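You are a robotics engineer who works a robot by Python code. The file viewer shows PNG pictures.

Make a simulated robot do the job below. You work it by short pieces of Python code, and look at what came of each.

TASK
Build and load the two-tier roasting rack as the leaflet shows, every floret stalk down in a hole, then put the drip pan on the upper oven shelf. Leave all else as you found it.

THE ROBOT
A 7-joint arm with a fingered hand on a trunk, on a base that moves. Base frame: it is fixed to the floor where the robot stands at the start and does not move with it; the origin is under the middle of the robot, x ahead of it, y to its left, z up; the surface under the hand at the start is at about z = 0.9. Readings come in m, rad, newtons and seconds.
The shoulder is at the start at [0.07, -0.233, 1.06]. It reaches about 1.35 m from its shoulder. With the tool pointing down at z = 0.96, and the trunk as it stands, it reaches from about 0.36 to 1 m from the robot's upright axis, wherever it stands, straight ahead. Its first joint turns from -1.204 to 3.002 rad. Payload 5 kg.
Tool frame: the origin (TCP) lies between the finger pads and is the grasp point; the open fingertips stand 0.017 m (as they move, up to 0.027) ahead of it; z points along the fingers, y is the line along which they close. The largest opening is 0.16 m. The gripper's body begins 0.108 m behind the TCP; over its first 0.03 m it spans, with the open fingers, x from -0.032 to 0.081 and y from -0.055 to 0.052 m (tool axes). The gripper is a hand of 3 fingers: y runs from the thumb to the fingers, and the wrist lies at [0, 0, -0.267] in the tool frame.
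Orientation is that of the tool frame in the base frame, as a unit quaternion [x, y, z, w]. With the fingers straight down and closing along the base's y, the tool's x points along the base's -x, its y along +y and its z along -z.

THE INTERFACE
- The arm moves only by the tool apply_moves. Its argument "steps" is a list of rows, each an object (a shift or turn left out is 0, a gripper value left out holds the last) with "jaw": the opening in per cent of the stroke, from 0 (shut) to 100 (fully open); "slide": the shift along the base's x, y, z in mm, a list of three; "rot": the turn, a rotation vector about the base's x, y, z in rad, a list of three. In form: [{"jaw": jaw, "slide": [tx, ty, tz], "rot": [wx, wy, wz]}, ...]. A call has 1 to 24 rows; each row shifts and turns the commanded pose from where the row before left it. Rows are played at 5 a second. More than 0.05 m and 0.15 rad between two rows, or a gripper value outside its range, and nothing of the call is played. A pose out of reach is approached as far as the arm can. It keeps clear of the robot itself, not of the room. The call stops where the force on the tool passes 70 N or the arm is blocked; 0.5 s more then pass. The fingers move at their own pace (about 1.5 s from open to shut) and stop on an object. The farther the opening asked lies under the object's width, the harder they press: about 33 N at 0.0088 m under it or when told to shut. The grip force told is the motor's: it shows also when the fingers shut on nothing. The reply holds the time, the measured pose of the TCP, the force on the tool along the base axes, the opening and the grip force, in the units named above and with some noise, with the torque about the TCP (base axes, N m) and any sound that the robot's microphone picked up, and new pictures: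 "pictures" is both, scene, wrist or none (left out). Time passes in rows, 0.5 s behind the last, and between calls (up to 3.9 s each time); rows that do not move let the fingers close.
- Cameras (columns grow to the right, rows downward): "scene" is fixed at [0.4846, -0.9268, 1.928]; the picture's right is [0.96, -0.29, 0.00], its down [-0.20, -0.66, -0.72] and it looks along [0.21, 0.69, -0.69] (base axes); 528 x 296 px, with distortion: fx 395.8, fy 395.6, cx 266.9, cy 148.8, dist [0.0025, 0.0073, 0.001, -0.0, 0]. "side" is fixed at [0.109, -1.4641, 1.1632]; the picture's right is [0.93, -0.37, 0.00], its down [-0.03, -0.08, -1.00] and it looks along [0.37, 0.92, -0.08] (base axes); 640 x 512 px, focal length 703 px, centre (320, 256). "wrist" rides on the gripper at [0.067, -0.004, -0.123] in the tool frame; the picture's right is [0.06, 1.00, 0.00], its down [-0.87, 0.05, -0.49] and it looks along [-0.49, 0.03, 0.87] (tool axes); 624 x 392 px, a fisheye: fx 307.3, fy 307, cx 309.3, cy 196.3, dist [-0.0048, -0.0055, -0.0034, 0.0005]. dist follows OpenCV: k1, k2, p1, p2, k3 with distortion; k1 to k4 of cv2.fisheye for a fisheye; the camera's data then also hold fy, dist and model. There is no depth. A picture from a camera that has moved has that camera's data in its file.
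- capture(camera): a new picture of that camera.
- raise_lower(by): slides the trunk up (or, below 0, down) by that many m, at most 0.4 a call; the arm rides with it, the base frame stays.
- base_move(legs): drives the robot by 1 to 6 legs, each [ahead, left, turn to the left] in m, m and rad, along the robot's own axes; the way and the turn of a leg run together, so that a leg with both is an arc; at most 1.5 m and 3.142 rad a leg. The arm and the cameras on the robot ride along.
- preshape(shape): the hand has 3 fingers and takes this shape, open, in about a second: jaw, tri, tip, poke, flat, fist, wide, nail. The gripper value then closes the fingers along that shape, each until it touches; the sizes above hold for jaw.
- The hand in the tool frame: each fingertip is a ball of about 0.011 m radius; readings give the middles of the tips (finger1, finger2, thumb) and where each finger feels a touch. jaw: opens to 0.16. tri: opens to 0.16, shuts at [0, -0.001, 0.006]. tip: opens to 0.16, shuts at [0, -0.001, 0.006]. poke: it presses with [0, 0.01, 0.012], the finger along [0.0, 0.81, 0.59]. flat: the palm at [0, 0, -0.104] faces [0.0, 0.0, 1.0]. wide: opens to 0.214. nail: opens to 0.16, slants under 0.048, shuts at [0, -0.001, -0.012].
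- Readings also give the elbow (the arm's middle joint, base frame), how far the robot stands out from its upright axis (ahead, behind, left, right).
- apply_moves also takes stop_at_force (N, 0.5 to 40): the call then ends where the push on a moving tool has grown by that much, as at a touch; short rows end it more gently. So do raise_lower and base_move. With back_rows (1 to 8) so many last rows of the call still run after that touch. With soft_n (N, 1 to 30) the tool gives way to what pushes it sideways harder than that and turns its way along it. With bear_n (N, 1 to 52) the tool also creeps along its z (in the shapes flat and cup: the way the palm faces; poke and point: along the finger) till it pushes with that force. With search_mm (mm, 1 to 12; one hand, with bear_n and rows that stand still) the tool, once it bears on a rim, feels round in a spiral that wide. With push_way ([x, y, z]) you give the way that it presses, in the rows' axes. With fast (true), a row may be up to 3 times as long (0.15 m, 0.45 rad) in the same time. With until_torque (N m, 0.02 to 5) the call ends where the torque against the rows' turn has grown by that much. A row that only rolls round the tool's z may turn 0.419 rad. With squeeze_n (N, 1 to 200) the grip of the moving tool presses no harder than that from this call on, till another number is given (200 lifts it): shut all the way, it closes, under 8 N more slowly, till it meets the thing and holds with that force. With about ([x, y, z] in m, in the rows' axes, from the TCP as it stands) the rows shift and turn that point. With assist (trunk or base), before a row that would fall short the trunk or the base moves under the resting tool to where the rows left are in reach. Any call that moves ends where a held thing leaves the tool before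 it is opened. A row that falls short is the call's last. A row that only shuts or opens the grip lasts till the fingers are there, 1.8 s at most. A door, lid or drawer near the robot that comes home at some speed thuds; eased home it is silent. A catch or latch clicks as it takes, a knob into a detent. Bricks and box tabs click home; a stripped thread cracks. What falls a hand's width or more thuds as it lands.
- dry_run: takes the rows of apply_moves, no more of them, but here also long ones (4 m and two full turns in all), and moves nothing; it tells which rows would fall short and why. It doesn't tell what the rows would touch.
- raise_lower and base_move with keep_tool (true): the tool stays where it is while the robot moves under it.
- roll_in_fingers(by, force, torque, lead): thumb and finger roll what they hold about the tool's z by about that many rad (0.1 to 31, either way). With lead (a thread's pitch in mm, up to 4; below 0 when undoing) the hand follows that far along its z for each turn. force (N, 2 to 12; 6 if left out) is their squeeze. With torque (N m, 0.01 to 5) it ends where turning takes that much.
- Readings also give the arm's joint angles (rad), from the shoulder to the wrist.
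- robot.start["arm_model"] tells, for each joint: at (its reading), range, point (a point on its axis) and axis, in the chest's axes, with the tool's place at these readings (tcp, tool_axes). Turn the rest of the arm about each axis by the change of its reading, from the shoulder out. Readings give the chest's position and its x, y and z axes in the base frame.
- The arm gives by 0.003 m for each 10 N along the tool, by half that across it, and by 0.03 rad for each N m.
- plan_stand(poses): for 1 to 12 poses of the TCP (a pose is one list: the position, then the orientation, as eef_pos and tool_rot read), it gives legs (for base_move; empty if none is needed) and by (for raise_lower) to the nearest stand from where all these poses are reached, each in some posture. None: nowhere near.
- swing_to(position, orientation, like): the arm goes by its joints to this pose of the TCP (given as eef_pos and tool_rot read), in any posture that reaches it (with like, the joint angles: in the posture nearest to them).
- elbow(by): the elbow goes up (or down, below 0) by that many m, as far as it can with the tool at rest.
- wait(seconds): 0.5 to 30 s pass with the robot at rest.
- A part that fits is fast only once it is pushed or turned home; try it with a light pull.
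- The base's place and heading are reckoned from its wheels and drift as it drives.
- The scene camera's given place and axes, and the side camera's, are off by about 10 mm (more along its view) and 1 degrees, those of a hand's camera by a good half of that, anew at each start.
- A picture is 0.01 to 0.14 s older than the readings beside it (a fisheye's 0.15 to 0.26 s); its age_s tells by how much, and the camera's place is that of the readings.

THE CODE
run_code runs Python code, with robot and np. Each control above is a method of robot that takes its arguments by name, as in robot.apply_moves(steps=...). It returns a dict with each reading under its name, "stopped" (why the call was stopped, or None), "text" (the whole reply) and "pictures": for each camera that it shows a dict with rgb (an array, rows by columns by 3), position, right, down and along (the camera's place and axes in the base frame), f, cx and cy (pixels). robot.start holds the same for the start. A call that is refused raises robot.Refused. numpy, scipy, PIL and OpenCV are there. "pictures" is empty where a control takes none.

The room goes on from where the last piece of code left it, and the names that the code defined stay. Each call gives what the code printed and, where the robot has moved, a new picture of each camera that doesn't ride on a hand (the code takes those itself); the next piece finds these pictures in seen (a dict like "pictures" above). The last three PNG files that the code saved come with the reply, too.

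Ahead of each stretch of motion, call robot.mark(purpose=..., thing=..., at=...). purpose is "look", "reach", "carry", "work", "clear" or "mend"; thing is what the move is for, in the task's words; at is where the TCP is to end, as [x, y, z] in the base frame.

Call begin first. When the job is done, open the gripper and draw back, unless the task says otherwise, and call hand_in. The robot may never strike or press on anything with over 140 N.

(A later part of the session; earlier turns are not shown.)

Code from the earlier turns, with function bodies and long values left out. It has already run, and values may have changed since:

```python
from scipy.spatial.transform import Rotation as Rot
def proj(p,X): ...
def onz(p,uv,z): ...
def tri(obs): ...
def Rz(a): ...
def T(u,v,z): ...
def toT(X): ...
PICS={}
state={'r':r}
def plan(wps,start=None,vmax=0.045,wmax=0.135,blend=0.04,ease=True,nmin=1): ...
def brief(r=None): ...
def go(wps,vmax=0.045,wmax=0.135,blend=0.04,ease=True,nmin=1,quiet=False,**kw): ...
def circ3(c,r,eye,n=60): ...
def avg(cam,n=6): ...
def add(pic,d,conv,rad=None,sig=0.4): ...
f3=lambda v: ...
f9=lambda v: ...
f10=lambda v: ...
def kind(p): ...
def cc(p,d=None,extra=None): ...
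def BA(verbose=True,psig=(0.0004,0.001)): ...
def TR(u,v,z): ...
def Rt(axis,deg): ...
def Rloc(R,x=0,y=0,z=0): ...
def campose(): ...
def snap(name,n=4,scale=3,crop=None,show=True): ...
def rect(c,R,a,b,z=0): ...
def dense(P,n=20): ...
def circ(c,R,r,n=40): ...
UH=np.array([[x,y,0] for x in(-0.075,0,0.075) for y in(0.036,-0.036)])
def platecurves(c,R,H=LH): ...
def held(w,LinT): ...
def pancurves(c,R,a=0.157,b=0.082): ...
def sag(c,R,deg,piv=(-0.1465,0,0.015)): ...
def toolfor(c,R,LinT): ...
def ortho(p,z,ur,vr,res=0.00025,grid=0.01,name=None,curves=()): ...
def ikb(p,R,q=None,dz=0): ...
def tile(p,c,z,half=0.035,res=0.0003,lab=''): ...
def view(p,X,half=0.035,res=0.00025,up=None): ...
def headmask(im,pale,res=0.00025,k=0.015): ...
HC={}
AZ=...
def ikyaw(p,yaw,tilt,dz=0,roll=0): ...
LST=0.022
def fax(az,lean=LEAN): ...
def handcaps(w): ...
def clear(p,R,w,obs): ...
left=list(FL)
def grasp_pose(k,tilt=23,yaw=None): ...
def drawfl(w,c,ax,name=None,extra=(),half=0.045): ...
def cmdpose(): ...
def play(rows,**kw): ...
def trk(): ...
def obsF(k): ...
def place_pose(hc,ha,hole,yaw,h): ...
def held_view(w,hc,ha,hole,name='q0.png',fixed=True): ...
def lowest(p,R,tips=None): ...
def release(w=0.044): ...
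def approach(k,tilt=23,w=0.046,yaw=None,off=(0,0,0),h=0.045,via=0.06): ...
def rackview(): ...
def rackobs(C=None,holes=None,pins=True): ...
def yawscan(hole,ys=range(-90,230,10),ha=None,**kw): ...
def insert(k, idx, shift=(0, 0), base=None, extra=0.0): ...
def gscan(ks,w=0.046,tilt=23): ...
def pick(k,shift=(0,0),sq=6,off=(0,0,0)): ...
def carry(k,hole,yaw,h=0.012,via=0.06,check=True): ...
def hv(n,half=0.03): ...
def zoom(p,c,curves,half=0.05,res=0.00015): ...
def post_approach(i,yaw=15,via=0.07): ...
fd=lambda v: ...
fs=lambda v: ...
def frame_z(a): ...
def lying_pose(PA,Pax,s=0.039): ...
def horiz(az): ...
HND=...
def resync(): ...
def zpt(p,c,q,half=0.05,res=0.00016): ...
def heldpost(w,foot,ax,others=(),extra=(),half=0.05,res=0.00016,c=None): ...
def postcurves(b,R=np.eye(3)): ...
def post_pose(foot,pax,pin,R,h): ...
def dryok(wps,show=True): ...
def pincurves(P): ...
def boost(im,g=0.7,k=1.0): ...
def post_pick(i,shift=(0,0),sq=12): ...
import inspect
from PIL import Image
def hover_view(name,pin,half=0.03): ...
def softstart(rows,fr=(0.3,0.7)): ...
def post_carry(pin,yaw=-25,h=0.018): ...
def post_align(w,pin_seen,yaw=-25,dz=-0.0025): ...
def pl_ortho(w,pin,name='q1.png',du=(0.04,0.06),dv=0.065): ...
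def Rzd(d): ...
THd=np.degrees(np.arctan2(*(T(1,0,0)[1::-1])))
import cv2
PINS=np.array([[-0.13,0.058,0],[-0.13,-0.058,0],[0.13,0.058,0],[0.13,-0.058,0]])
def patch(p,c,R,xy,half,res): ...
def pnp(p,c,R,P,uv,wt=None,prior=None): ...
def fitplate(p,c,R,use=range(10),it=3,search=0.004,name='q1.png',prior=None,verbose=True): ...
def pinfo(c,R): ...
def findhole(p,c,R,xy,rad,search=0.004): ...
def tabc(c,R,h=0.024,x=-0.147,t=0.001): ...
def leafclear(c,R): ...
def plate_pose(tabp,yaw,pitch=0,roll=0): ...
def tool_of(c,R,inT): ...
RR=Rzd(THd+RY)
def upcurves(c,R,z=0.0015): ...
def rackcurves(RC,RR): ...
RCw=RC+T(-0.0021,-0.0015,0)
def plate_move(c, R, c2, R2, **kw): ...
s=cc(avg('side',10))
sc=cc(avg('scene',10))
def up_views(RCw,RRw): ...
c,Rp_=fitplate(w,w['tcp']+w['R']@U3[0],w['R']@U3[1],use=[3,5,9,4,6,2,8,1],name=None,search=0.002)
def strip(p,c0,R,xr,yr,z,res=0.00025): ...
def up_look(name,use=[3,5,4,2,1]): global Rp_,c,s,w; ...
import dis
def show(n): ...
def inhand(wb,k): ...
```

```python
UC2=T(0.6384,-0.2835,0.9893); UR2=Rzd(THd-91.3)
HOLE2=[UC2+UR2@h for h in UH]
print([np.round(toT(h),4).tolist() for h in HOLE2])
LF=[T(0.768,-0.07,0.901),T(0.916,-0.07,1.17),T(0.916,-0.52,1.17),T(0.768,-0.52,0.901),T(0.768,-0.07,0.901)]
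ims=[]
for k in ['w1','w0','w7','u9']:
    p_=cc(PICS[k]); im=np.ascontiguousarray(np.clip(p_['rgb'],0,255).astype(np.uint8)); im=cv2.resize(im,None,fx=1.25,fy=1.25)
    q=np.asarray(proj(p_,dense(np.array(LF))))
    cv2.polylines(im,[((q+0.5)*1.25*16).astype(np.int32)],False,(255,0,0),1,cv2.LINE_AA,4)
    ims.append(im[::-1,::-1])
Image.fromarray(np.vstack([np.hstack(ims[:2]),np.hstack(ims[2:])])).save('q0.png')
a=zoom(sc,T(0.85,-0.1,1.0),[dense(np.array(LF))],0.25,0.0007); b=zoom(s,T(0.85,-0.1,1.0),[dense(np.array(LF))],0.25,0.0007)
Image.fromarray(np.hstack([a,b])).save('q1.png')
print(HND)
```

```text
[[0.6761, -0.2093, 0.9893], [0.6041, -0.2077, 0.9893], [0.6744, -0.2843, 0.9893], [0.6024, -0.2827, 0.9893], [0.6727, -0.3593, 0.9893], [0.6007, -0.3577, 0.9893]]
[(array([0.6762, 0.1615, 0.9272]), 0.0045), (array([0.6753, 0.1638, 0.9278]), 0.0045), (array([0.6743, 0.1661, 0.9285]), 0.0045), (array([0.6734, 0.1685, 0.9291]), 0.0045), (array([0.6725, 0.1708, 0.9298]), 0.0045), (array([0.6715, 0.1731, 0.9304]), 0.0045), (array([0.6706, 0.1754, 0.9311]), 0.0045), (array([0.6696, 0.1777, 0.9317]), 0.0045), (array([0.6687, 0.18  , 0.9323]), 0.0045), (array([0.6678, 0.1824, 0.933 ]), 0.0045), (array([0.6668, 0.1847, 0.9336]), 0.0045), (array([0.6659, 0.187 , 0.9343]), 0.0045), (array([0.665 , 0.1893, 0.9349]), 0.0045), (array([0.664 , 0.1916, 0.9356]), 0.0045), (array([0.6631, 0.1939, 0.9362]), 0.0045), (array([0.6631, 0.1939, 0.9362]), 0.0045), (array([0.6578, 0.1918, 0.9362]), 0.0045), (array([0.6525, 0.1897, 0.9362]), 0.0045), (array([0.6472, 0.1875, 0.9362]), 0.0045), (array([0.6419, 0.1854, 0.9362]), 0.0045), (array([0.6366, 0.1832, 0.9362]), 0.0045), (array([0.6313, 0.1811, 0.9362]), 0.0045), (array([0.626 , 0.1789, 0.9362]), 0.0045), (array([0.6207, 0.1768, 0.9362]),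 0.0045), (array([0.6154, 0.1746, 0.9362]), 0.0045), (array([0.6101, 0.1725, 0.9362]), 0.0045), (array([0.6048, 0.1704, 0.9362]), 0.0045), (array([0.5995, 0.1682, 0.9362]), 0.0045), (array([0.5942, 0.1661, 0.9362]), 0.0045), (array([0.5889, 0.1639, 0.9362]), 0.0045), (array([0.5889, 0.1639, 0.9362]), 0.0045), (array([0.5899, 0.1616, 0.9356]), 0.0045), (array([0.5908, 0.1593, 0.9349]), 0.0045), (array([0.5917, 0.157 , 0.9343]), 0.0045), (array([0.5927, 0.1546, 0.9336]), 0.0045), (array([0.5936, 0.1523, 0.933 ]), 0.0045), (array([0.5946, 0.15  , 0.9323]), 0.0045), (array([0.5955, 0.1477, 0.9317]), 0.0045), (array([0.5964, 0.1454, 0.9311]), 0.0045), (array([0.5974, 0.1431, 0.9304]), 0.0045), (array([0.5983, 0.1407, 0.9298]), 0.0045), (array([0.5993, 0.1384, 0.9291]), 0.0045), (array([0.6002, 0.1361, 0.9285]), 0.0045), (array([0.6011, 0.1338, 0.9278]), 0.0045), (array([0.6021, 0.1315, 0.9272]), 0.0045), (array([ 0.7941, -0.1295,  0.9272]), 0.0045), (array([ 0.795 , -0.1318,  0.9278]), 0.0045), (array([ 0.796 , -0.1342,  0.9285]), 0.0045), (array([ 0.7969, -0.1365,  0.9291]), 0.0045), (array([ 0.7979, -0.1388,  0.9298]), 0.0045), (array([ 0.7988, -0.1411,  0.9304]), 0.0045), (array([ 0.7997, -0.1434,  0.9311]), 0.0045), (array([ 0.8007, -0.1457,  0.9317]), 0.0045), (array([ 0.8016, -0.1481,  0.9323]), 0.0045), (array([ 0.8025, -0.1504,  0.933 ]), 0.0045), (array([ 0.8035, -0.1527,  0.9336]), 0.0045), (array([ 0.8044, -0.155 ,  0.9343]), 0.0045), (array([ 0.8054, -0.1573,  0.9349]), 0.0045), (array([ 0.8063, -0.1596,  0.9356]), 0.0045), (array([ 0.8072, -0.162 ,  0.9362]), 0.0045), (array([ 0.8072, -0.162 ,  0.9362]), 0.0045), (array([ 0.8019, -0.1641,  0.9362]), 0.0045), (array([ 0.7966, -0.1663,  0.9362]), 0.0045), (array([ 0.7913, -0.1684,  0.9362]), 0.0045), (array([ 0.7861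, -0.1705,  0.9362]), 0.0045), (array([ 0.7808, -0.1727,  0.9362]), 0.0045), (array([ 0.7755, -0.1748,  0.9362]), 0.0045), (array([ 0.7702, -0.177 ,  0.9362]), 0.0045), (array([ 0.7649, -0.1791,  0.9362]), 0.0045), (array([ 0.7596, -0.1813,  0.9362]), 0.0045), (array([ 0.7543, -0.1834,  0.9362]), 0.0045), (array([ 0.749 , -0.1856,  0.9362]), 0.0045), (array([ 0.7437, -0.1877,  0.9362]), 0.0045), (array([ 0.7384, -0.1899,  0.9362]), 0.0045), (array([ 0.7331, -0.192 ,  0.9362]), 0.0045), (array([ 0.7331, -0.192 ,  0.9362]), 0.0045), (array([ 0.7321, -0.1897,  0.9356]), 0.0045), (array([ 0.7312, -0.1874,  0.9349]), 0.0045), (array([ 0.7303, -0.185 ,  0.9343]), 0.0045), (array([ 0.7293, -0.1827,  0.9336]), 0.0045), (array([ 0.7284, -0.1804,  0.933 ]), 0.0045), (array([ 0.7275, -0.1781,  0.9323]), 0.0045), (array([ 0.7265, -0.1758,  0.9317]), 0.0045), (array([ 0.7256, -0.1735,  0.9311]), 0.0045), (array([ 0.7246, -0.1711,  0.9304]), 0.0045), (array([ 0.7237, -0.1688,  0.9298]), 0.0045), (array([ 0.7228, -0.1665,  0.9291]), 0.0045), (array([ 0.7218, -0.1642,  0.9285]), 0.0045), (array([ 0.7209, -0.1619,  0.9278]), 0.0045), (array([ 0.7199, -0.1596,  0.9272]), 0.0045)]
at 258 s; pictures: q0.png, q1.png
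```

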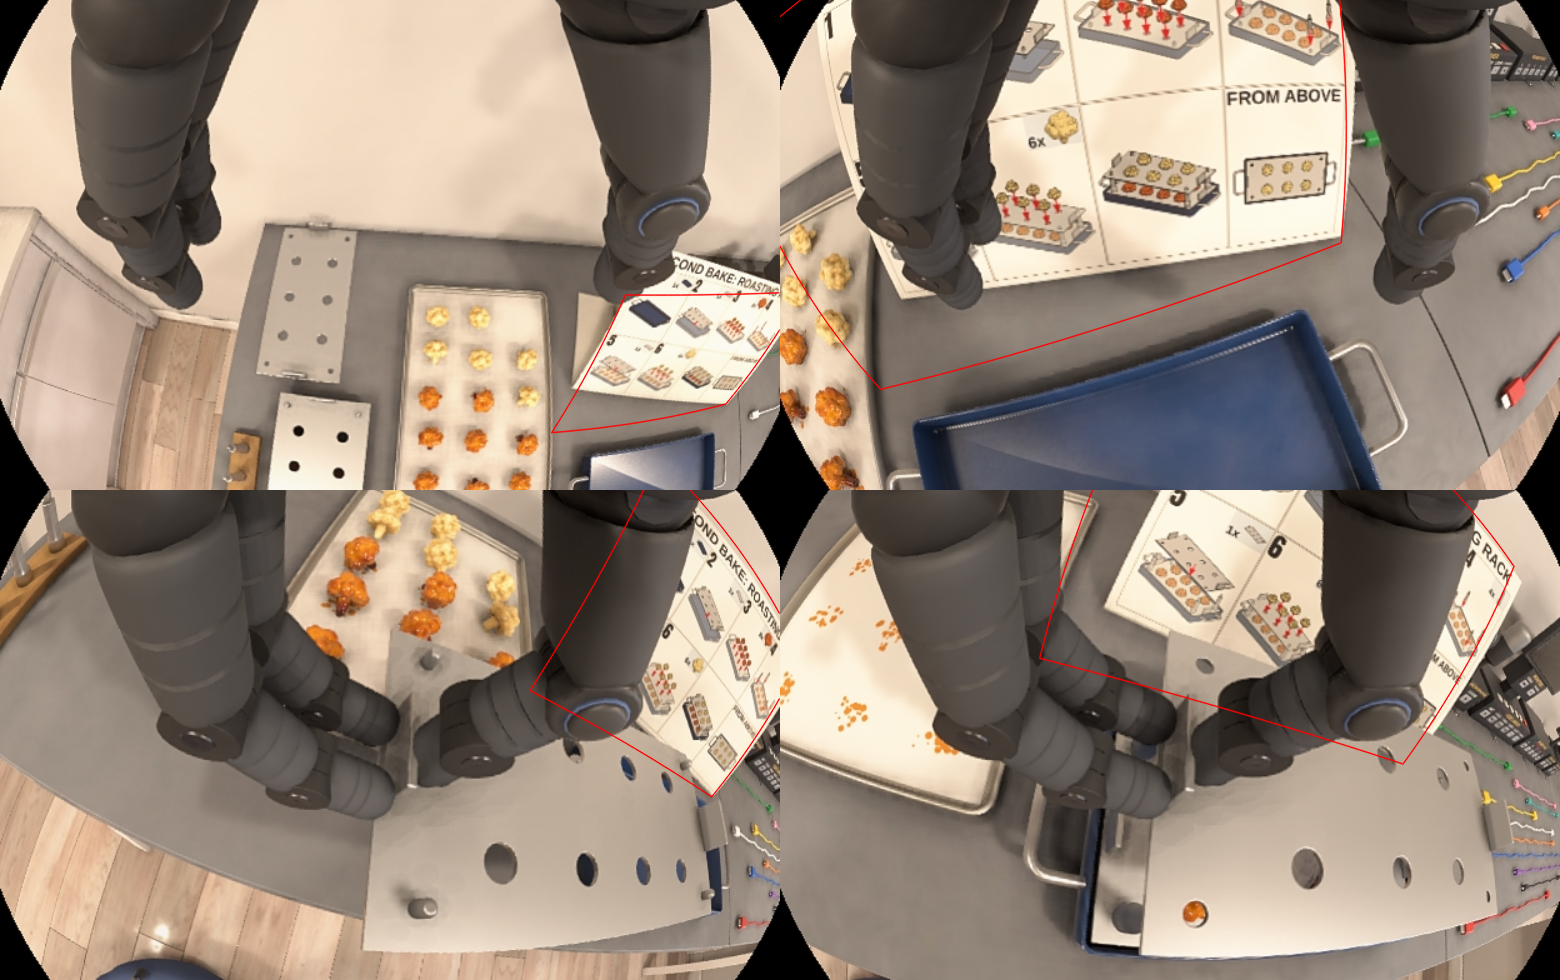

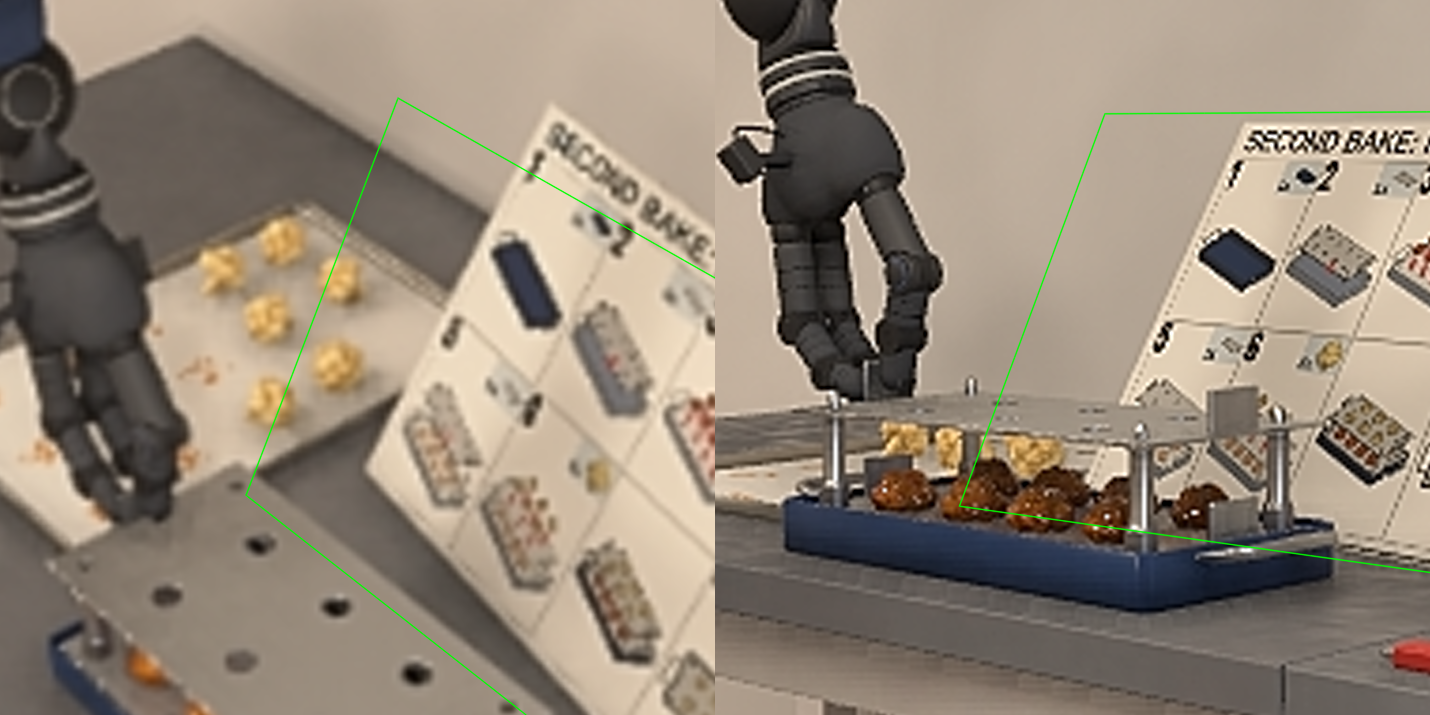

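```python
def rawpx(x,y,sc_=1.25): return np.array([623-((x+0.5)/sc_-0.5),391-((y+0.5)/sc_-0.5)])
for k,q in [('w1',(573,387)),('w0',(122,297)),('u9',(325,117))]:
    print(k,toT(onz(cc(PICS[k]),rawpx(*q),0.902)))
print('BR',toT(onz(cc(PICS['w0']),rawpx(560,243),0.902)))
show('tri'); show('zpt')
```

```text
w1 [[ 0.848  -0.1141  0.902 ]]
w0 [[ 0.854  -0.1063  0.902 ]]
u9 [[ 0.8457 -0.1139  0.902 ]]
BR [[ 0.7678 -0.5181  0.902 ]]
== tri (obs)
    np zeros|self (3, 3) call1 ->A np zeros|self 3 call1 ->b
    obs get_iter for_iter:to L2 unpack_se ->p, uv
    ray p, uv call2 0 [] ->d np eye|self 3 call1 np outer|self d, d call2 - ->M, A M += ->A, b M, p 'position' [] @ += ->b jump_back:to L1
    end_for pop_top
    np linalg solve|self A, b call2 ->X, X obs get_iter p uv swap l0 swap get_iter for_iter:to L4 unpack_se ->p, uv np round|self proj p, X call2 0 [] uv - 1 call2 list_appe jump_back:to L3 end_for pop_top swap ->uv ->p t2 return_va
    swap pop_top
    swap ->uv ->p reraise
== zpt (p, c, q, half=0.05, res=0.00016)
    kind p call1 'wrist' compare_o:== ->wr view p, c half, res wr to_bool pop_jump_:to L1 p 'down' [] jump_forw:to L2 p 'down' [] unary_neg ('up',) call5 unpack_se ->im, to3 ->to2 proj p, to3 q call1 call2 0 [] return_va
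at 258 s; pictures: none, as the robot has not moved
```

```python
cz=T(0.85,-0.1,1.0)
TL,e=tri([(sc,zpt(sc,cz,np.array([550,103.]),0.25,0.0007)),(s,zpt(s,cz,np.array([528,122.]),0.25,0.0007))]); print(toT(TL),e)
BL=T(0.848,-0.111,0.902); BR=T(0.7678,-0.518,0.902); TRr=BR+TL-BL
print(toT(TRr))
LFP=np.array([BL+(BR-BL)*a+(TL-BL)*b for a in np.linspace(0,1,41) for b in np.linspace(0,1,31)])
from scipy.spatial import cKDTree
LFT=cKDTree(LFP)
def handpts(w):
    P,rr=handcaps(w)
    ex=[([0,0,z],0.05) for z in np.linspace(-0.17,-0.30,6)]+[([-0.035,y,-0.14],0.025) for y in (-0.02,0.02)]
    return np.vstack([P,[e[0] for e in ex]]),np.r_[rr,[e[1] for e in ex]]
placed2=[]
def topobs():
    ob=[(HOLE2[i]+[0,0,0.009],0.0205) for i in placed2]
    for sx in (-1,1):
        ob+=[(UC2+UR2@[sx*0.147,y,z],0.002) for y in np.linspace(-0.02,0.02,9) for z in (0.012,0.023)]
    ob+=[(UC2+UR2@(h+[0,0,0.007]),0.004) for h in PINS]
    return ob
def clear2(p,R,w,obs,heldpts=None,plate=True):
    P,rr=handpts(w)
    if heldpts is not None: P=np.vstack([P,heldpts[0]]); rr=np.r_[rr,heldpts[1]]
    Q=p+P@R.T
    d={'leaf':float(np.min(LFT.query(Q)[0]-rr))}
    if len(obs):
        C=np.array([o[0] for o in obs]); r_=np.array([o[1] for o in obs])
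        d['obs']=float(np.min(np.linalg.norm(Q[:,None]-C[None],axis=2)-rr[:,None]-r_[None]))
    if plate:
        L=(Q-UC2)@UR2
        dd=np.sqrt(np.maximum(np.abs(L[:,0])-0.15,0)**2+np.maximum(np.abs(L[:,1])-0.075,0)**2+np.maximum(L[:,2],0)**2)-rr
        d['plate']=float(dd.min())
    return d
for k in left: HC[k][2]=0.9218
HC['p2']=T(0.915,0.1418,0.9218)
for k in left:
    out=[]
    for tilt,yaw in [(23,(AZ[k]-180+92)%360-92),(-23,AZ[k]),(10,(AZ[k]-180+92)%360-92)]:
        pg,Rg,_=grasp_pose(k,tilt,yaw)
        d=clear2(pg,Rg,0.048,obsF(k),plate=False)
        q=ikb(pg,Rg)
        out.append((tilt,yaw,{a:round(b*1000) for a,b in d.items()},round(float(q[1]),3),round(float(q[2]),2)))
    print(k,out)
```

```text
[ 0.9947 -0.1355  1.1632] [array([-0.3, -0.1]), array([0.4, 0. ])]
[ 0.9145 -0.5425  1.1632]
p1 [(23, -47, {'leaf': 23, 'obs': -8}, 0.0, 0.34), (-23, 133, {'leaf': -4, 'obs': 0}, 0.0, 0.4), (10, -47, {'leaf': 57, 'obs': -3}, 0.0, 0.34)]
p2 [(23, 0, {'leaf': 186, 'obs': 2}, 0.0, 0.04), (-23, 180, {'leaf': 183, 'obs': 4}, 0.194, 0.0), (10, 0, {'leaf': 184, 'obs': 5}, 0.0, 0.29)]
p3 [(23, 180, {'leaf': 104, 'obs': 7}, 0.0, 0.44), (-23, 0, {'leaf': 103, 'obs': 4}, 0.0, 0.45), (10, 180, {'leaf': 104, 'obs': 7}, 0.0, 0.42)]
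p4 [(23, 215, {'leaf': 15, 'obs': -1}, 0.035, 0.0), (-23, 35, {'leaf': 26, 'obs': 3}, 0.0, 0.63), (10, 215, {'leaf': 24, 'obs': 2}, 0.067, 0.0)]
p5 [(23, 195, {'leaf': 179, 'obs': -10}, 0.082, 0.0), (-23, 15, {'leaf': 187, 'obs': 1}, 0.0, 0.54), (10, 195, {'leaf': 185, 'obs': -7}, 0.154, 0.0)]
p6 [(23, 150, {'leaf': 124, 'obs': 6}, 0.0, 0.38), (-23, -30, {'leaf': 129, 'obs': -10}, 0.0, 0.33), (10, 150, {'leaf': 121, 'obs': 11}, 0.0, 0.39)]
at 258 s; pictures: none, as the robot has not moved
```

```python
def bestviews(k,n=8):
    out=[]
    for name,p_ in PICS.items():
        if p_['rgb'].shape[1]!=624: continue
        p_=cc(p_); uv=np.asarray(proj(p_,HC[k][None]))[0]; d=p_['position']-HC[k]
        if not(15<uv[0]<609 and 15<uv[1]<377) or d@p_['along']>0: continue
        i,j=int(uv[1]),int(uv[0]); col=p_['rgb'][i-1:i+2,j-1:j+2].reshape(-1,3).mean(0)
        if col[0]<150 or col[0]-col[2]<45: continue
        dt=toT(d); out.append((name,np.linalg.norm(d),np.degrees(np.arctan2(dt[1],dt[0])),np.degrees(np.arctan2(np.hypot(dt[0],dt[1]),dt[2]))))
    out.sort(key=lambda x:x[1]); sel=[]
    def dirv(o): return np.array([np.cos(np.radians(o[2]))*np.sin(np.radians(o[3])),np.sin(np.radians(o[2]))*np.sin(np.radians(o[3])),np.cos(np.radians(o[3]))])
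    for o in out:
        if all(np.degrees(np.arccos(np.clip(dirv(o)@dirv(q),-1,1)))>15 for q in sel): sel.append(o)
    return sel[:n]
def fltile(k,views,draw=False):
    ims=[]
    for o in views:
        p_=cc(PICS[o[0]])
        im,to3,to2=view(p_,HC[k],0.032,0.00032,up=T(1,0,0))
        im=np.ascontiguousarray(im)
        tp=to2(np.array([HC[k]+fax(AZ[k])*LST]))[0]
        cv2.circle(im,(int(tp[0]),int(tp[1])),3,(255,0,0),-1)
        cv2.putText(im,'%s %s az%d z%d'%(k,o[0],o[2],o[3]),(2,12),0,0.42,(0,0,255),1); ims.append(im)
    while len(ims)<8: ims.append(ims[0]*0)
    return np.hstack(ims)
Image.fromarray(np.vstack([fltile(k,bestviews(k)) for k in left])).save('q0.png')
```

```text
at 258 s; pictures: q0.png
```

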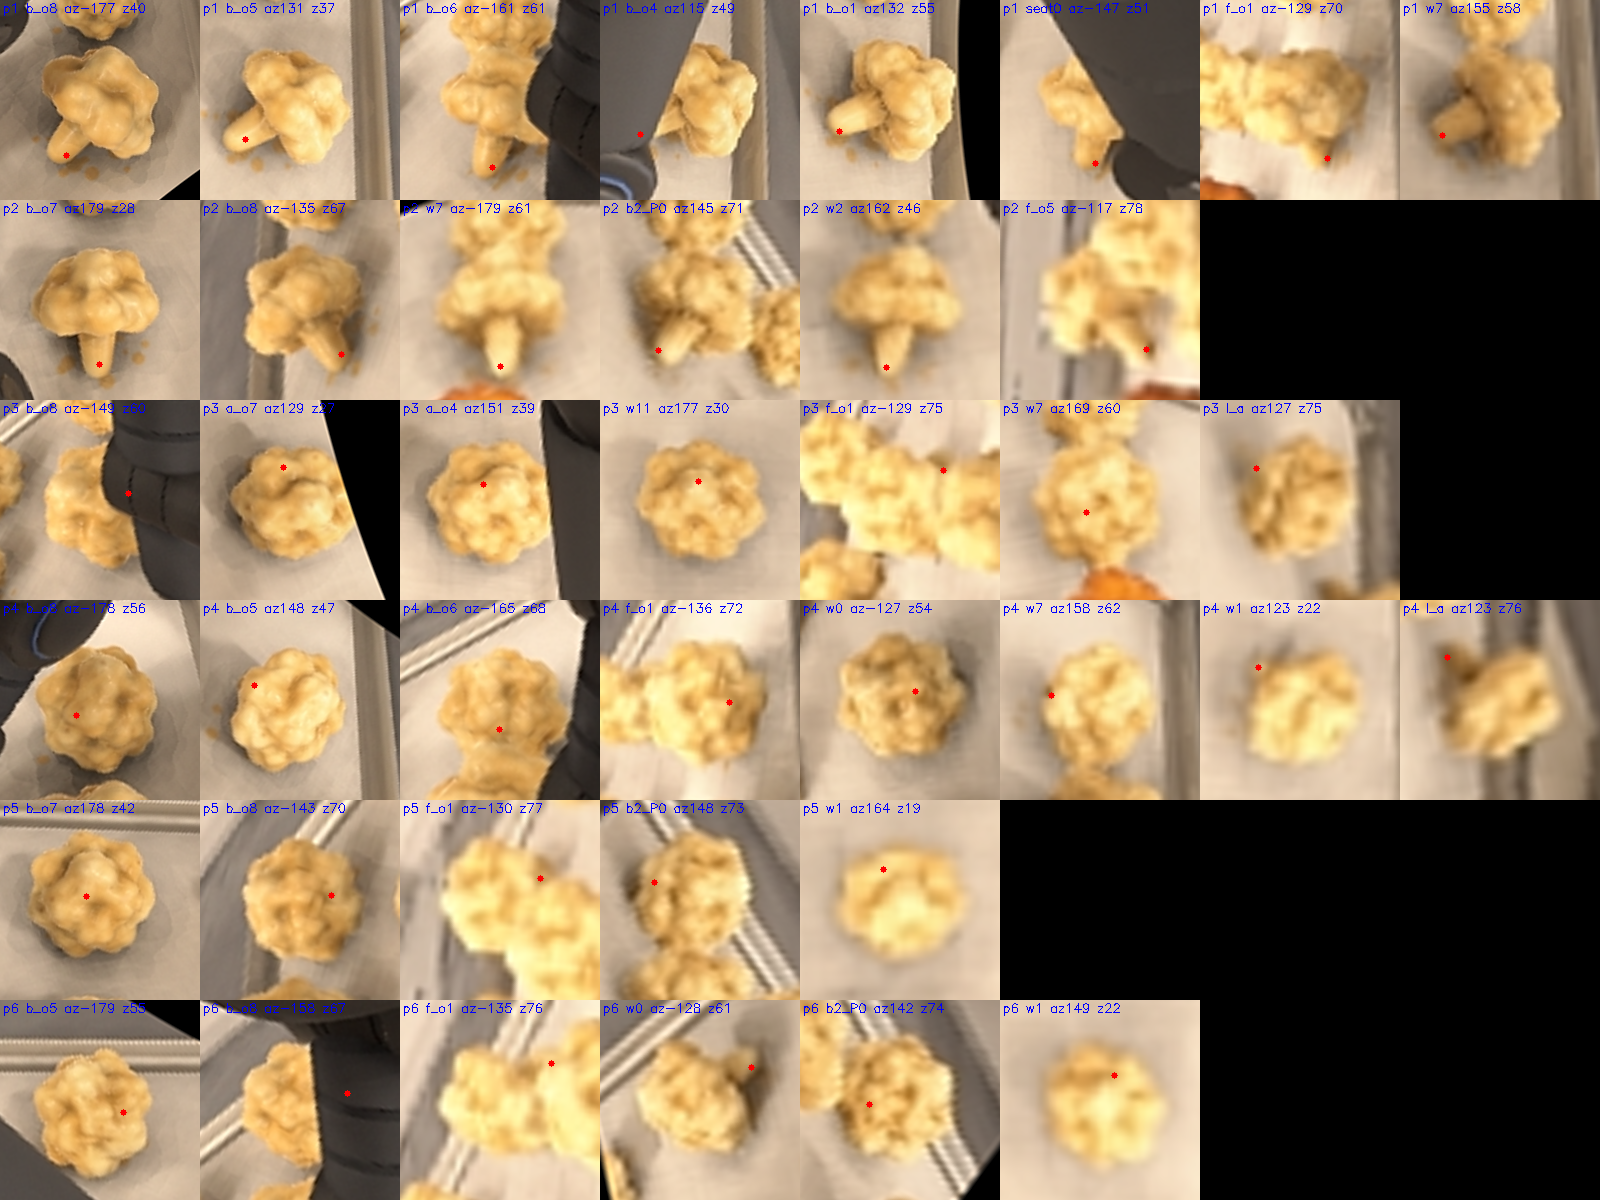

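```python
def pathmin(rows,w,obs,heldpts=None,skip=0):
    p,R=cmdpose(); m={}
    for i,x in enumerate(rows):
        p=p+np.array(x.get('slide',[0,0,0]))/1000; R=Rot.from_rotvec(x.get('rot',[0,0,0])).as_matrix()@R
        if i<skip: continue
        for a,b in clear2(p,R,w,obs,heldpts).items(): m[a]=min(m.get(a,9),b)
    return {a:round(b*1000) for a,b in m.items()}
def fl_wps(k,tilt,yaw,w=0.048,h=0.045,up=0.055):
    pg,Rg,_=grasp_pose(k,tilt,yaw)
    p,R=cmdpose(); top=max(p[2]+up,1.07)
    mid=pg+(p-pg)*0.15; mid[2]=pg[2]+h+0.045
    m0=p+(pg-p)*0.55; m0[2]=top
    from scipy.spatial.transform import Slerp
    Rm_=Slerp([0,1],Rot.from_matrix([R,Rg]))(0.65).as_matrix()
    return [(np.r_[p[:2],top],R,None),(m0,Rm_,w),(mid,Rg,w),(pg+[0,0,h],Rg,w)],pg,Rg
def fl_approach(k,tilt,yaw,w=0.048):
    wps,pg,Rg=fl_wps(k,tilt,yaw,w)
    rows=plan(wps)[0]
    m=pathmin(rows,w,topobs()+obsF(k),skip=1); print('path',m,len(rows),'grasp',{a:round(b*1000) for a,b in clear2(pg,Rg,w,obsF(k),plate=False).items()})
    if min(m.values())<4 or not dryok(wps+[(pg,Rg,w)]): print('NOT MOVED'); return None
    robot.mark(purpose='reach',thing='pale floret',at=list(pg))
    r=go(wps); trk()
    wa=snap('a_'+k,show=False,n=4); state['g']=(pg,Rg,w)
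    im=drawfl(wa,HC[k],fax(AZ[k]))
    Image.fromarray(im).save('q0.png')
    return wa
robot.mark(purpose='clear',thing='upper plate',at=list(cmdpose()[0]+[0,0,0.06]))
r=play([{'jaw':4},{'jaw':7,'slide':[0,0,0.8]},{'jaw':11,'slide':[0,0,0.8]},{'jaw':14,'slide':[0,0,1.0]}]); state['jaw']=0.0224; brief(r)
print([l for l in r['text'].split('\n') if 'heard' in l])
w=snap('u14',n=4,show=False)
c,Rp_=fitplate(w,c,Rp_,use=[3,5,4,1],name=None,search=0.003,prior=np.array([300,300,300,30,30,30])); pinfo(c,Rp_)
s=cc(avg('side',8)); up_views(RCw,RR)
if 'touch' not in r['text']:
    wa=fl_approach('p2',21,0)
```

```text
t 260.8 uvz [ 0.64   -0.1358  1.0067] F [1.0, 0.0, -0.1] M [-0.03, -0.01, -0.03] open 0.0234 grip 0.1 q [2.066, 0.597, -2.447, 2.136, -1.251, -0.01, 1.389] 
    ["joints allow a turn about the tool's z of: [1.571, -4.363]"]
[]
res [[0.0, 0.1], [0.01, -0.11], [-0.01, 0.05], [-0.0, -0.04]] sc [71.0, 60.0, 55.0, 75.0]
centre [ 0.6377 -0.283   0.989 ] yaw -91.20 pitch(far end up) -0.10 roll(+y up) 0.02
path {'leaf': 139, 'obs': 34, 'plate': 57} 12 grasp {'leaf': 186, 'obs': 3}
t 264.3 uvz [0.9173 0.1394 0.9735] F [1.2, -0.5, -0.9] M [-0.02, 0.0, 0.01] open 0.0492 grip 0.1 q [1.731, 0.037, -2.395, 0.915, -1.264, 0.885, 0.785] 
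    ["joints allow a turn about the tool's z of: [2.269, -3.84]"]
    err mm [-1.1 -0.9 -2.2] deg [0.21 0.01 0.21] rows 12
    cam-cmd mm [-2.1 -0.  -2.5] deg [ 0.11 -0.09  0.27]
at 264 s; pictures: scene, side, q2.png, q0.png
```

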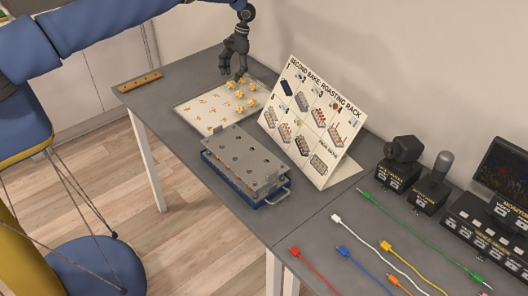

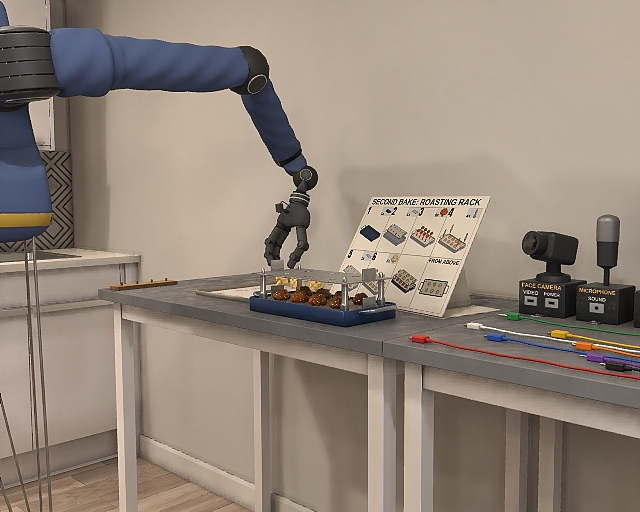

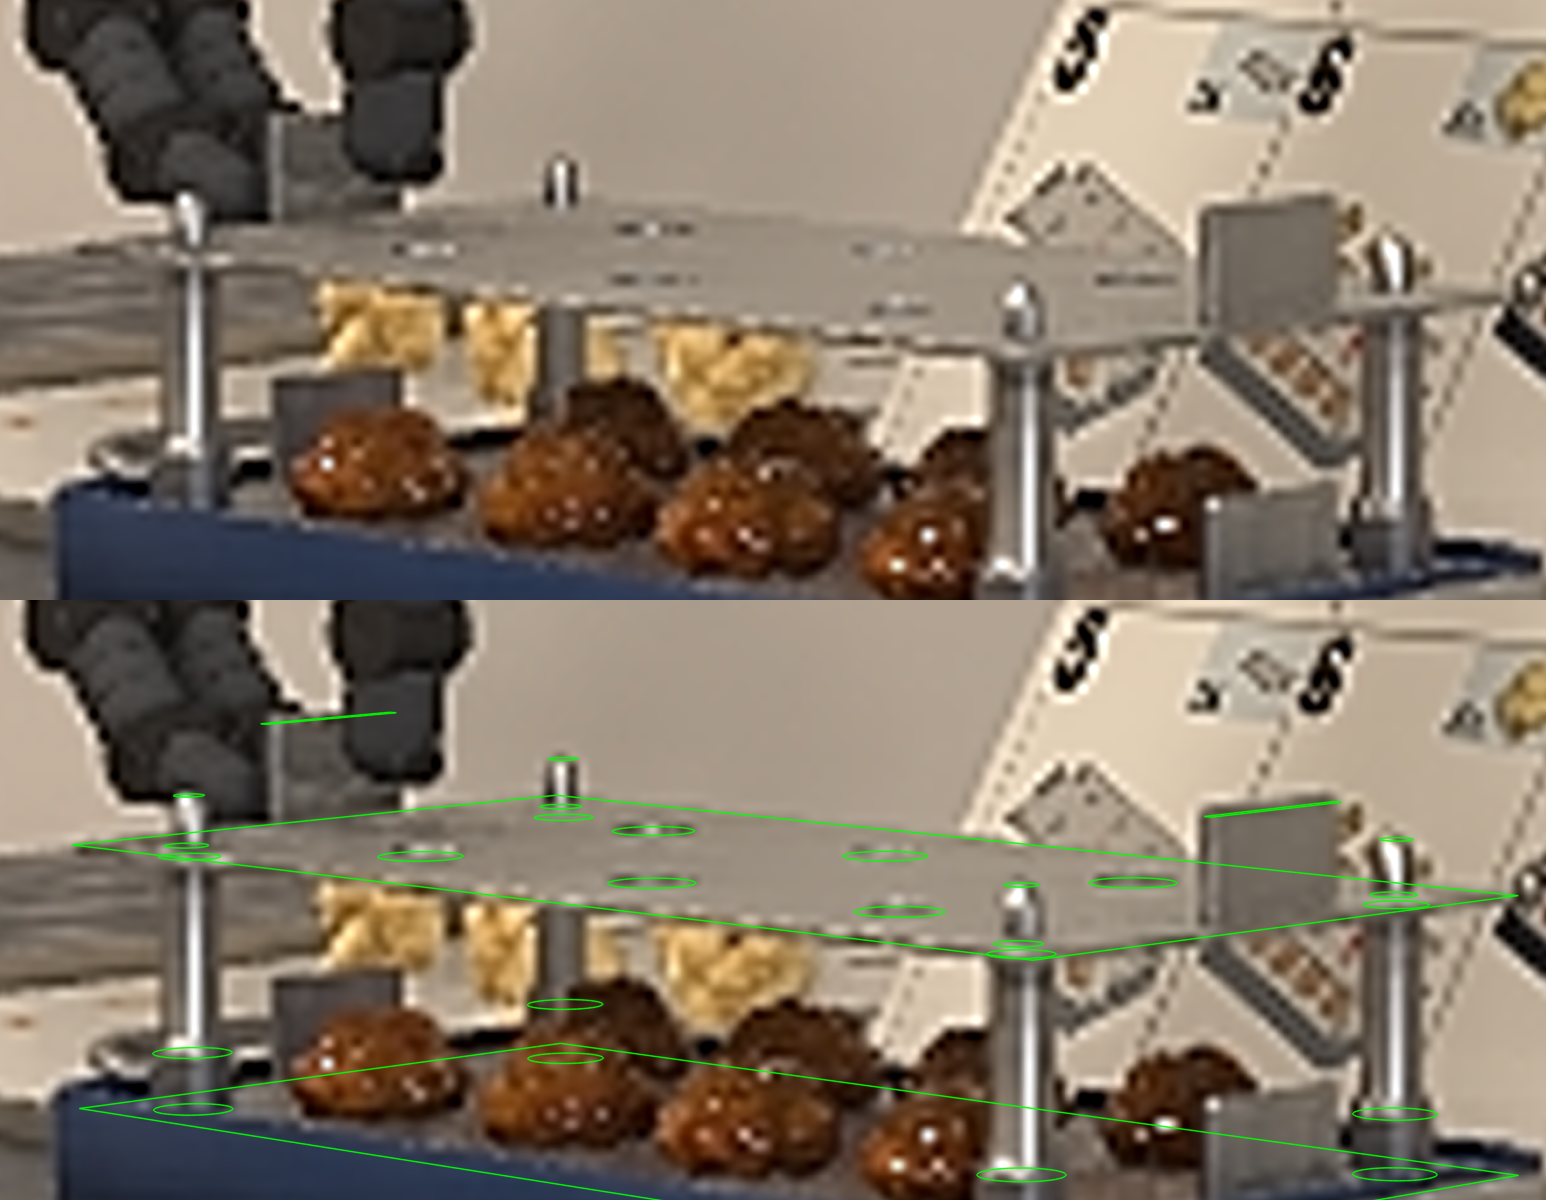

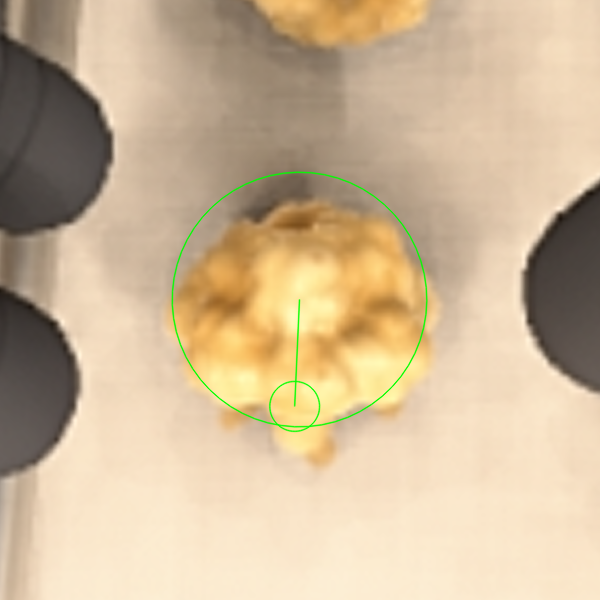

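```python
def nb(wn,ks):
    ims=[]
    for k in ks:
        im,to3,to2=view(wn,HC[k],0.035,0.00018,up=T(1,0,0)); im=np.ascontiguousarray(im)
        tp=to2(np.array([HC[k]+fax(AZ[k])*LST,HC[k]]))
        for q in tp: cv2.circle(im,(int(q[0]),int(q[1])),3,(255,0,0),-1)
        cv2.putText(im,k,(2,12),0,0.5,(0,0,255),1); ims.append(im)
    return np.hstack(ims)
a=nb(wa,['p3','p5','p6','p4'])
hc,ha=pick('p2',shift=(-2.6,-0.5),sq=6)
b=nb(cc(PICS['b_p2']),['p3','p5','p6','p4'])
Image.fromarray(np.vstack([a,b])).save('q1.png')
wc=snap('c_p2',n=2,show=False)
drawfl(wc,wc['tcp']+wc['R']@hc,wc['R']@ha,name='q0.png')
def hscan(idx,hc,ha,ys=range(-60,130,15)):
    out=[]
    for y in ys:
        pp,Rp=place_pose(hc,ha,HOLE2[idx],y,-0.005)
        d=clear2(pp,Rp,0.044,topobs(),plate=False); q=ikb(pp,Rp)
        out.append((y,round(d['obs']*1000),round(d['leaf']*1000),round(float(q[2]),2)))
    return out
print(hscan(4,hc,ha))
```

```text
t 267.2 uvz [0.9174 0.1415 0.9296] F [0.1, -0.1, -0.1] M [0.01, -0.02, -0.02] open 0.0299 grip 4.4 q [1.669, 0.023, -2.41, 0.871, -1.223, 0.867, 0.796] 
    ['mean force: [0.06, -0.08, 0.21]', 'touch: [[0.0105, 0.0175, 0.0062], [-0.0077, 0.02, 0.0092], [0.0008, -0.0156, 0.0066]]', "joints allow a turn about the tool's z of: [2.269, -3.84]"]
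[0.0004 0.0005 0.0084] [0.4397 0.0012 0.8982]
[(-60, 41, 122, 0.11), (-45, 34, 127, 0.17), (-30, 26, 133, 0.28), (-15, 20, 139, 0.4), (0, 17, 144, 0.44), (15, 13, 137, 0.49), (30, 13, 130, 0.54), (45, 17, 125, 0.5), (60, 24, 121, 0.45), (75, 32, 118, 0.37), (90, 31, 113, 0.29), (105, 19, 112, 0.22), (120, 11, 111, 0.17)]
at 267 s; pictures: scene, side, q1.png, q0.png
```

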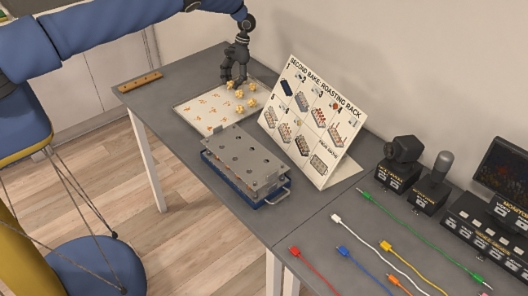

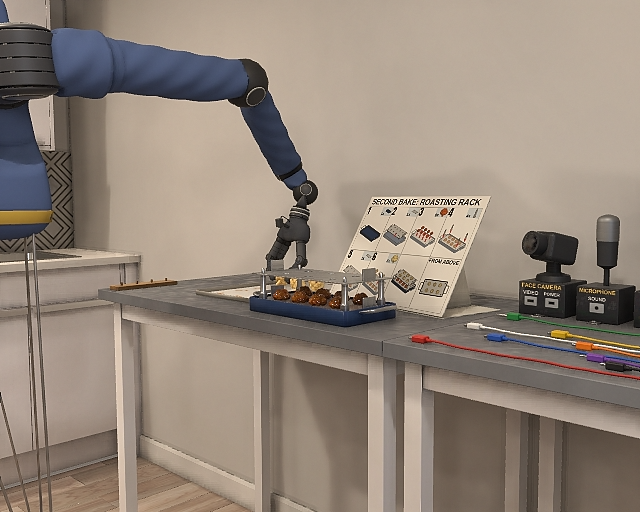

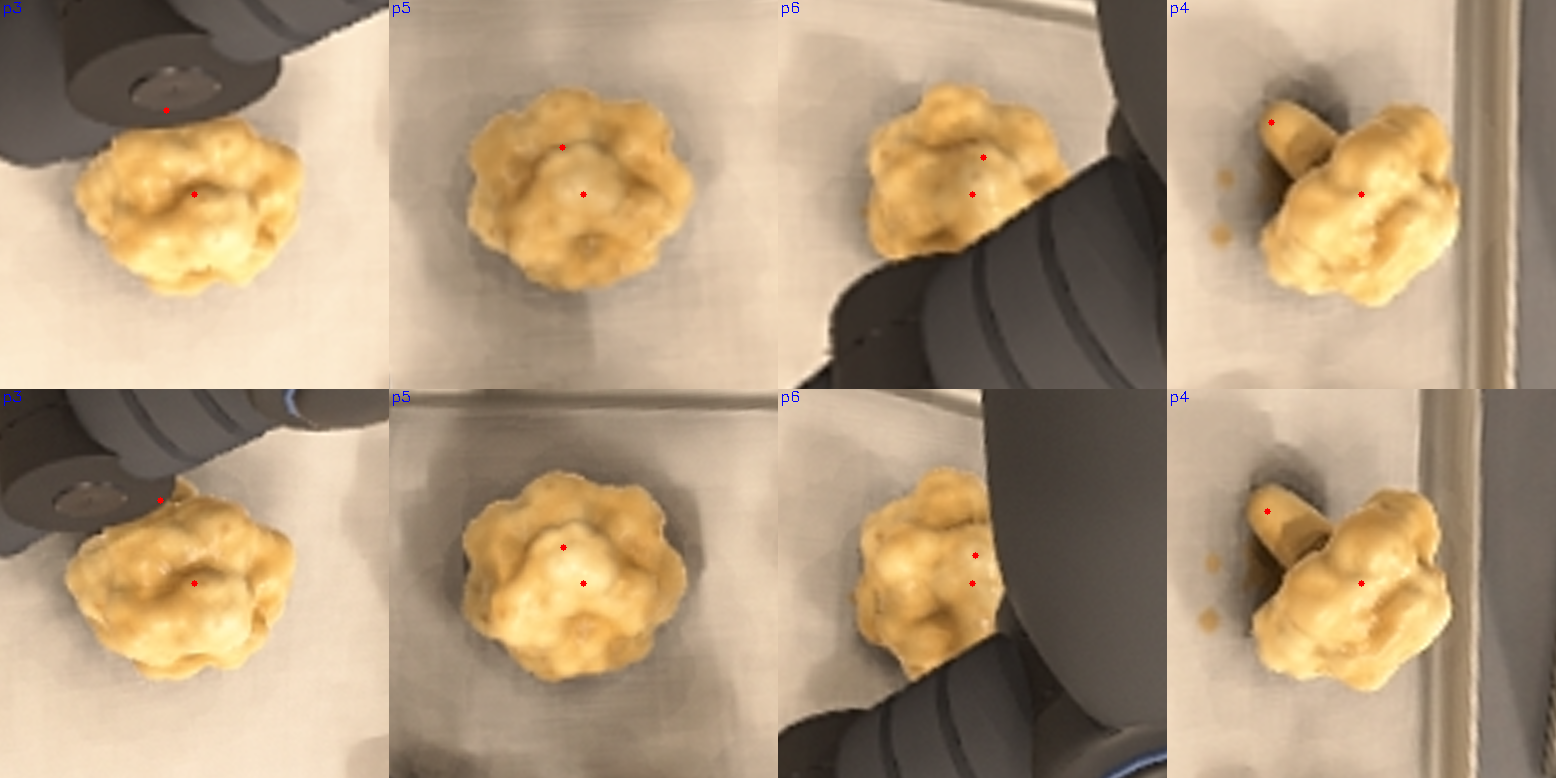

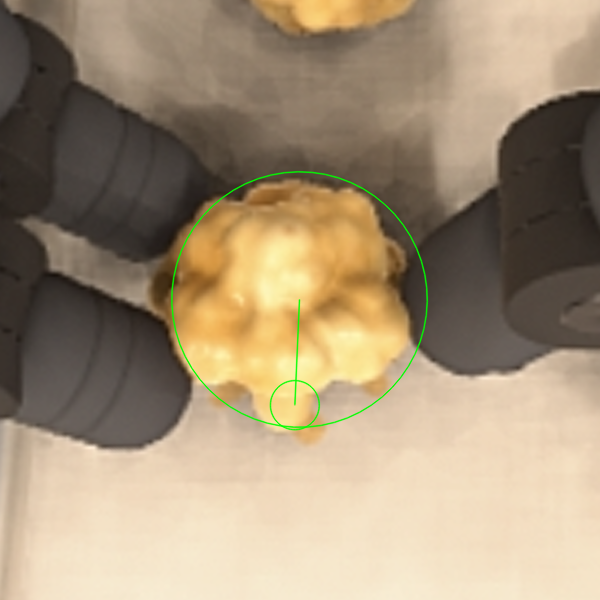

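```python
AZ['p4']=30; AZ['p3']=-7; AZ['p5']=10; AZ['p6']=-25
hc=hc+[0,0.0018,0]; state['h']=(hc,ha)
from scipy.spatial.transform import Slerp
def fl_carry(k,idx,yaw,h=0.010,rise=0.06,zc=1.075):
    hc,ha=state['h']; hole=HOLE2[idx]
    pp,Rp=place_pose(hc,ha,hole,yaw,h)
    p,R=cmdpose(); S=Slerp([0,1],Rot.from_matrix([R,Rp]))
    m0=p+(pp-p)*0.35; m0[2]=zc-0.005
    m1=p+(pp-p)*0.93; m1[2]=zc
    wps=[(p+[0,0,rise],R,0.0),(m0,S(0.4).as_matrix(),0.0),(m1,Rp,0.0),(pp,Rp,0.0)]
    rows=softstart(plan(wps)[0],(0.4,0.6))
    hp=(np.array([hc,hc+ha*LST]),np.array([0.021,0.005]))
    m=pathmin(rows[:-1],0.03,topobs()+obsF(k),hp,skip=3); print('path',m,len(rows))
    if min(m.values())<4 or not dryok(wps+[(pp-[0,0,0.017],Rp,0.0)]): print('NOT MOVED'); return None
    robot.mark(purpose='carry',thing='pale floret to its hole',at=list(hole+[0,0,0.028]))
    r=play(rows); brief(r); trk()
    return fl_look(k,idx)
def fl_look(k,idx,pre='d_'):
    global fixedp
    wd=snap(pre+k,n=4,show=False); hc,ha=state['h']
    state['hole']=HOLE2[idx]
    c_=wd['tcp']+wd['R']@hc; a_=wd['R']@ha
    cur=[circ3(c_,0.019,wd['position']),circ3(c_+a_*LST,0.004,wd['position']),np.array([c_,c_+a_*LST])]+upcurves(UC2,UR2,0.0)
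    ims=[zoom(wd,c_,cur,0.10,0.00028)]
    fixedp={}
    row=[]
    for cam in ('side','scene'):
        p_=cc(avg(cam,6)); fixedp[cam]=p_
        cur=[circ3(c_,0.019,p_['position']),circ3(c_+a_*LST,0.004,p_['position']),np.array([c_,c_+a_*LST]),circ(HOLE2[idx],np.eye(3),0.0095)]
        row.append(np.vstack([cv2.resize(zoom(p_,c_+a_*0.012,[],0.04,0.00022),(357,357)),cv2.resize(zoom(p_,c_+a_*0.012,cur,0.04,0.00022),(357,357))]))
    Image.fromarray(np.hstack([cv2.resize(ims[0],(714,714))]+row)).save('q0.png')
    print('tip - hole',np.round(toT(c_+a_*LST-HOLE2[idx])*1000,1))
    return wd
wd=fl_carry('p2',4,0)
```

```text
path {'leaf': 99, 'obs': 40, 'plate': 17} 17
t 271.9 uvz [ 0.67   -0.3624  1.0298] F [-0.2, -0.5, -0.5] M [-0.04, 0.01, 0.02] open 0.029 grip 6.3 q [2.306, 1.513, -2.464, 2.098, -1.018, -0.283, 0.485] 
    ['touch: [[0.0099, 0.0184, 0.0043], [-0.009, 0.02, 0.0085], [0.0008, -0.0171, 0.0066]]', "joints allow a turn about the tool's z of: [2.443, -3.316]"]
    cam-cmd mm [-0.1 -0.1  0.6] deg [-0.02  0.17  0.31]
tip - hole [-0.2 -0.1 10.5]
at 272 s; pictures: scene, side, q0.png
```

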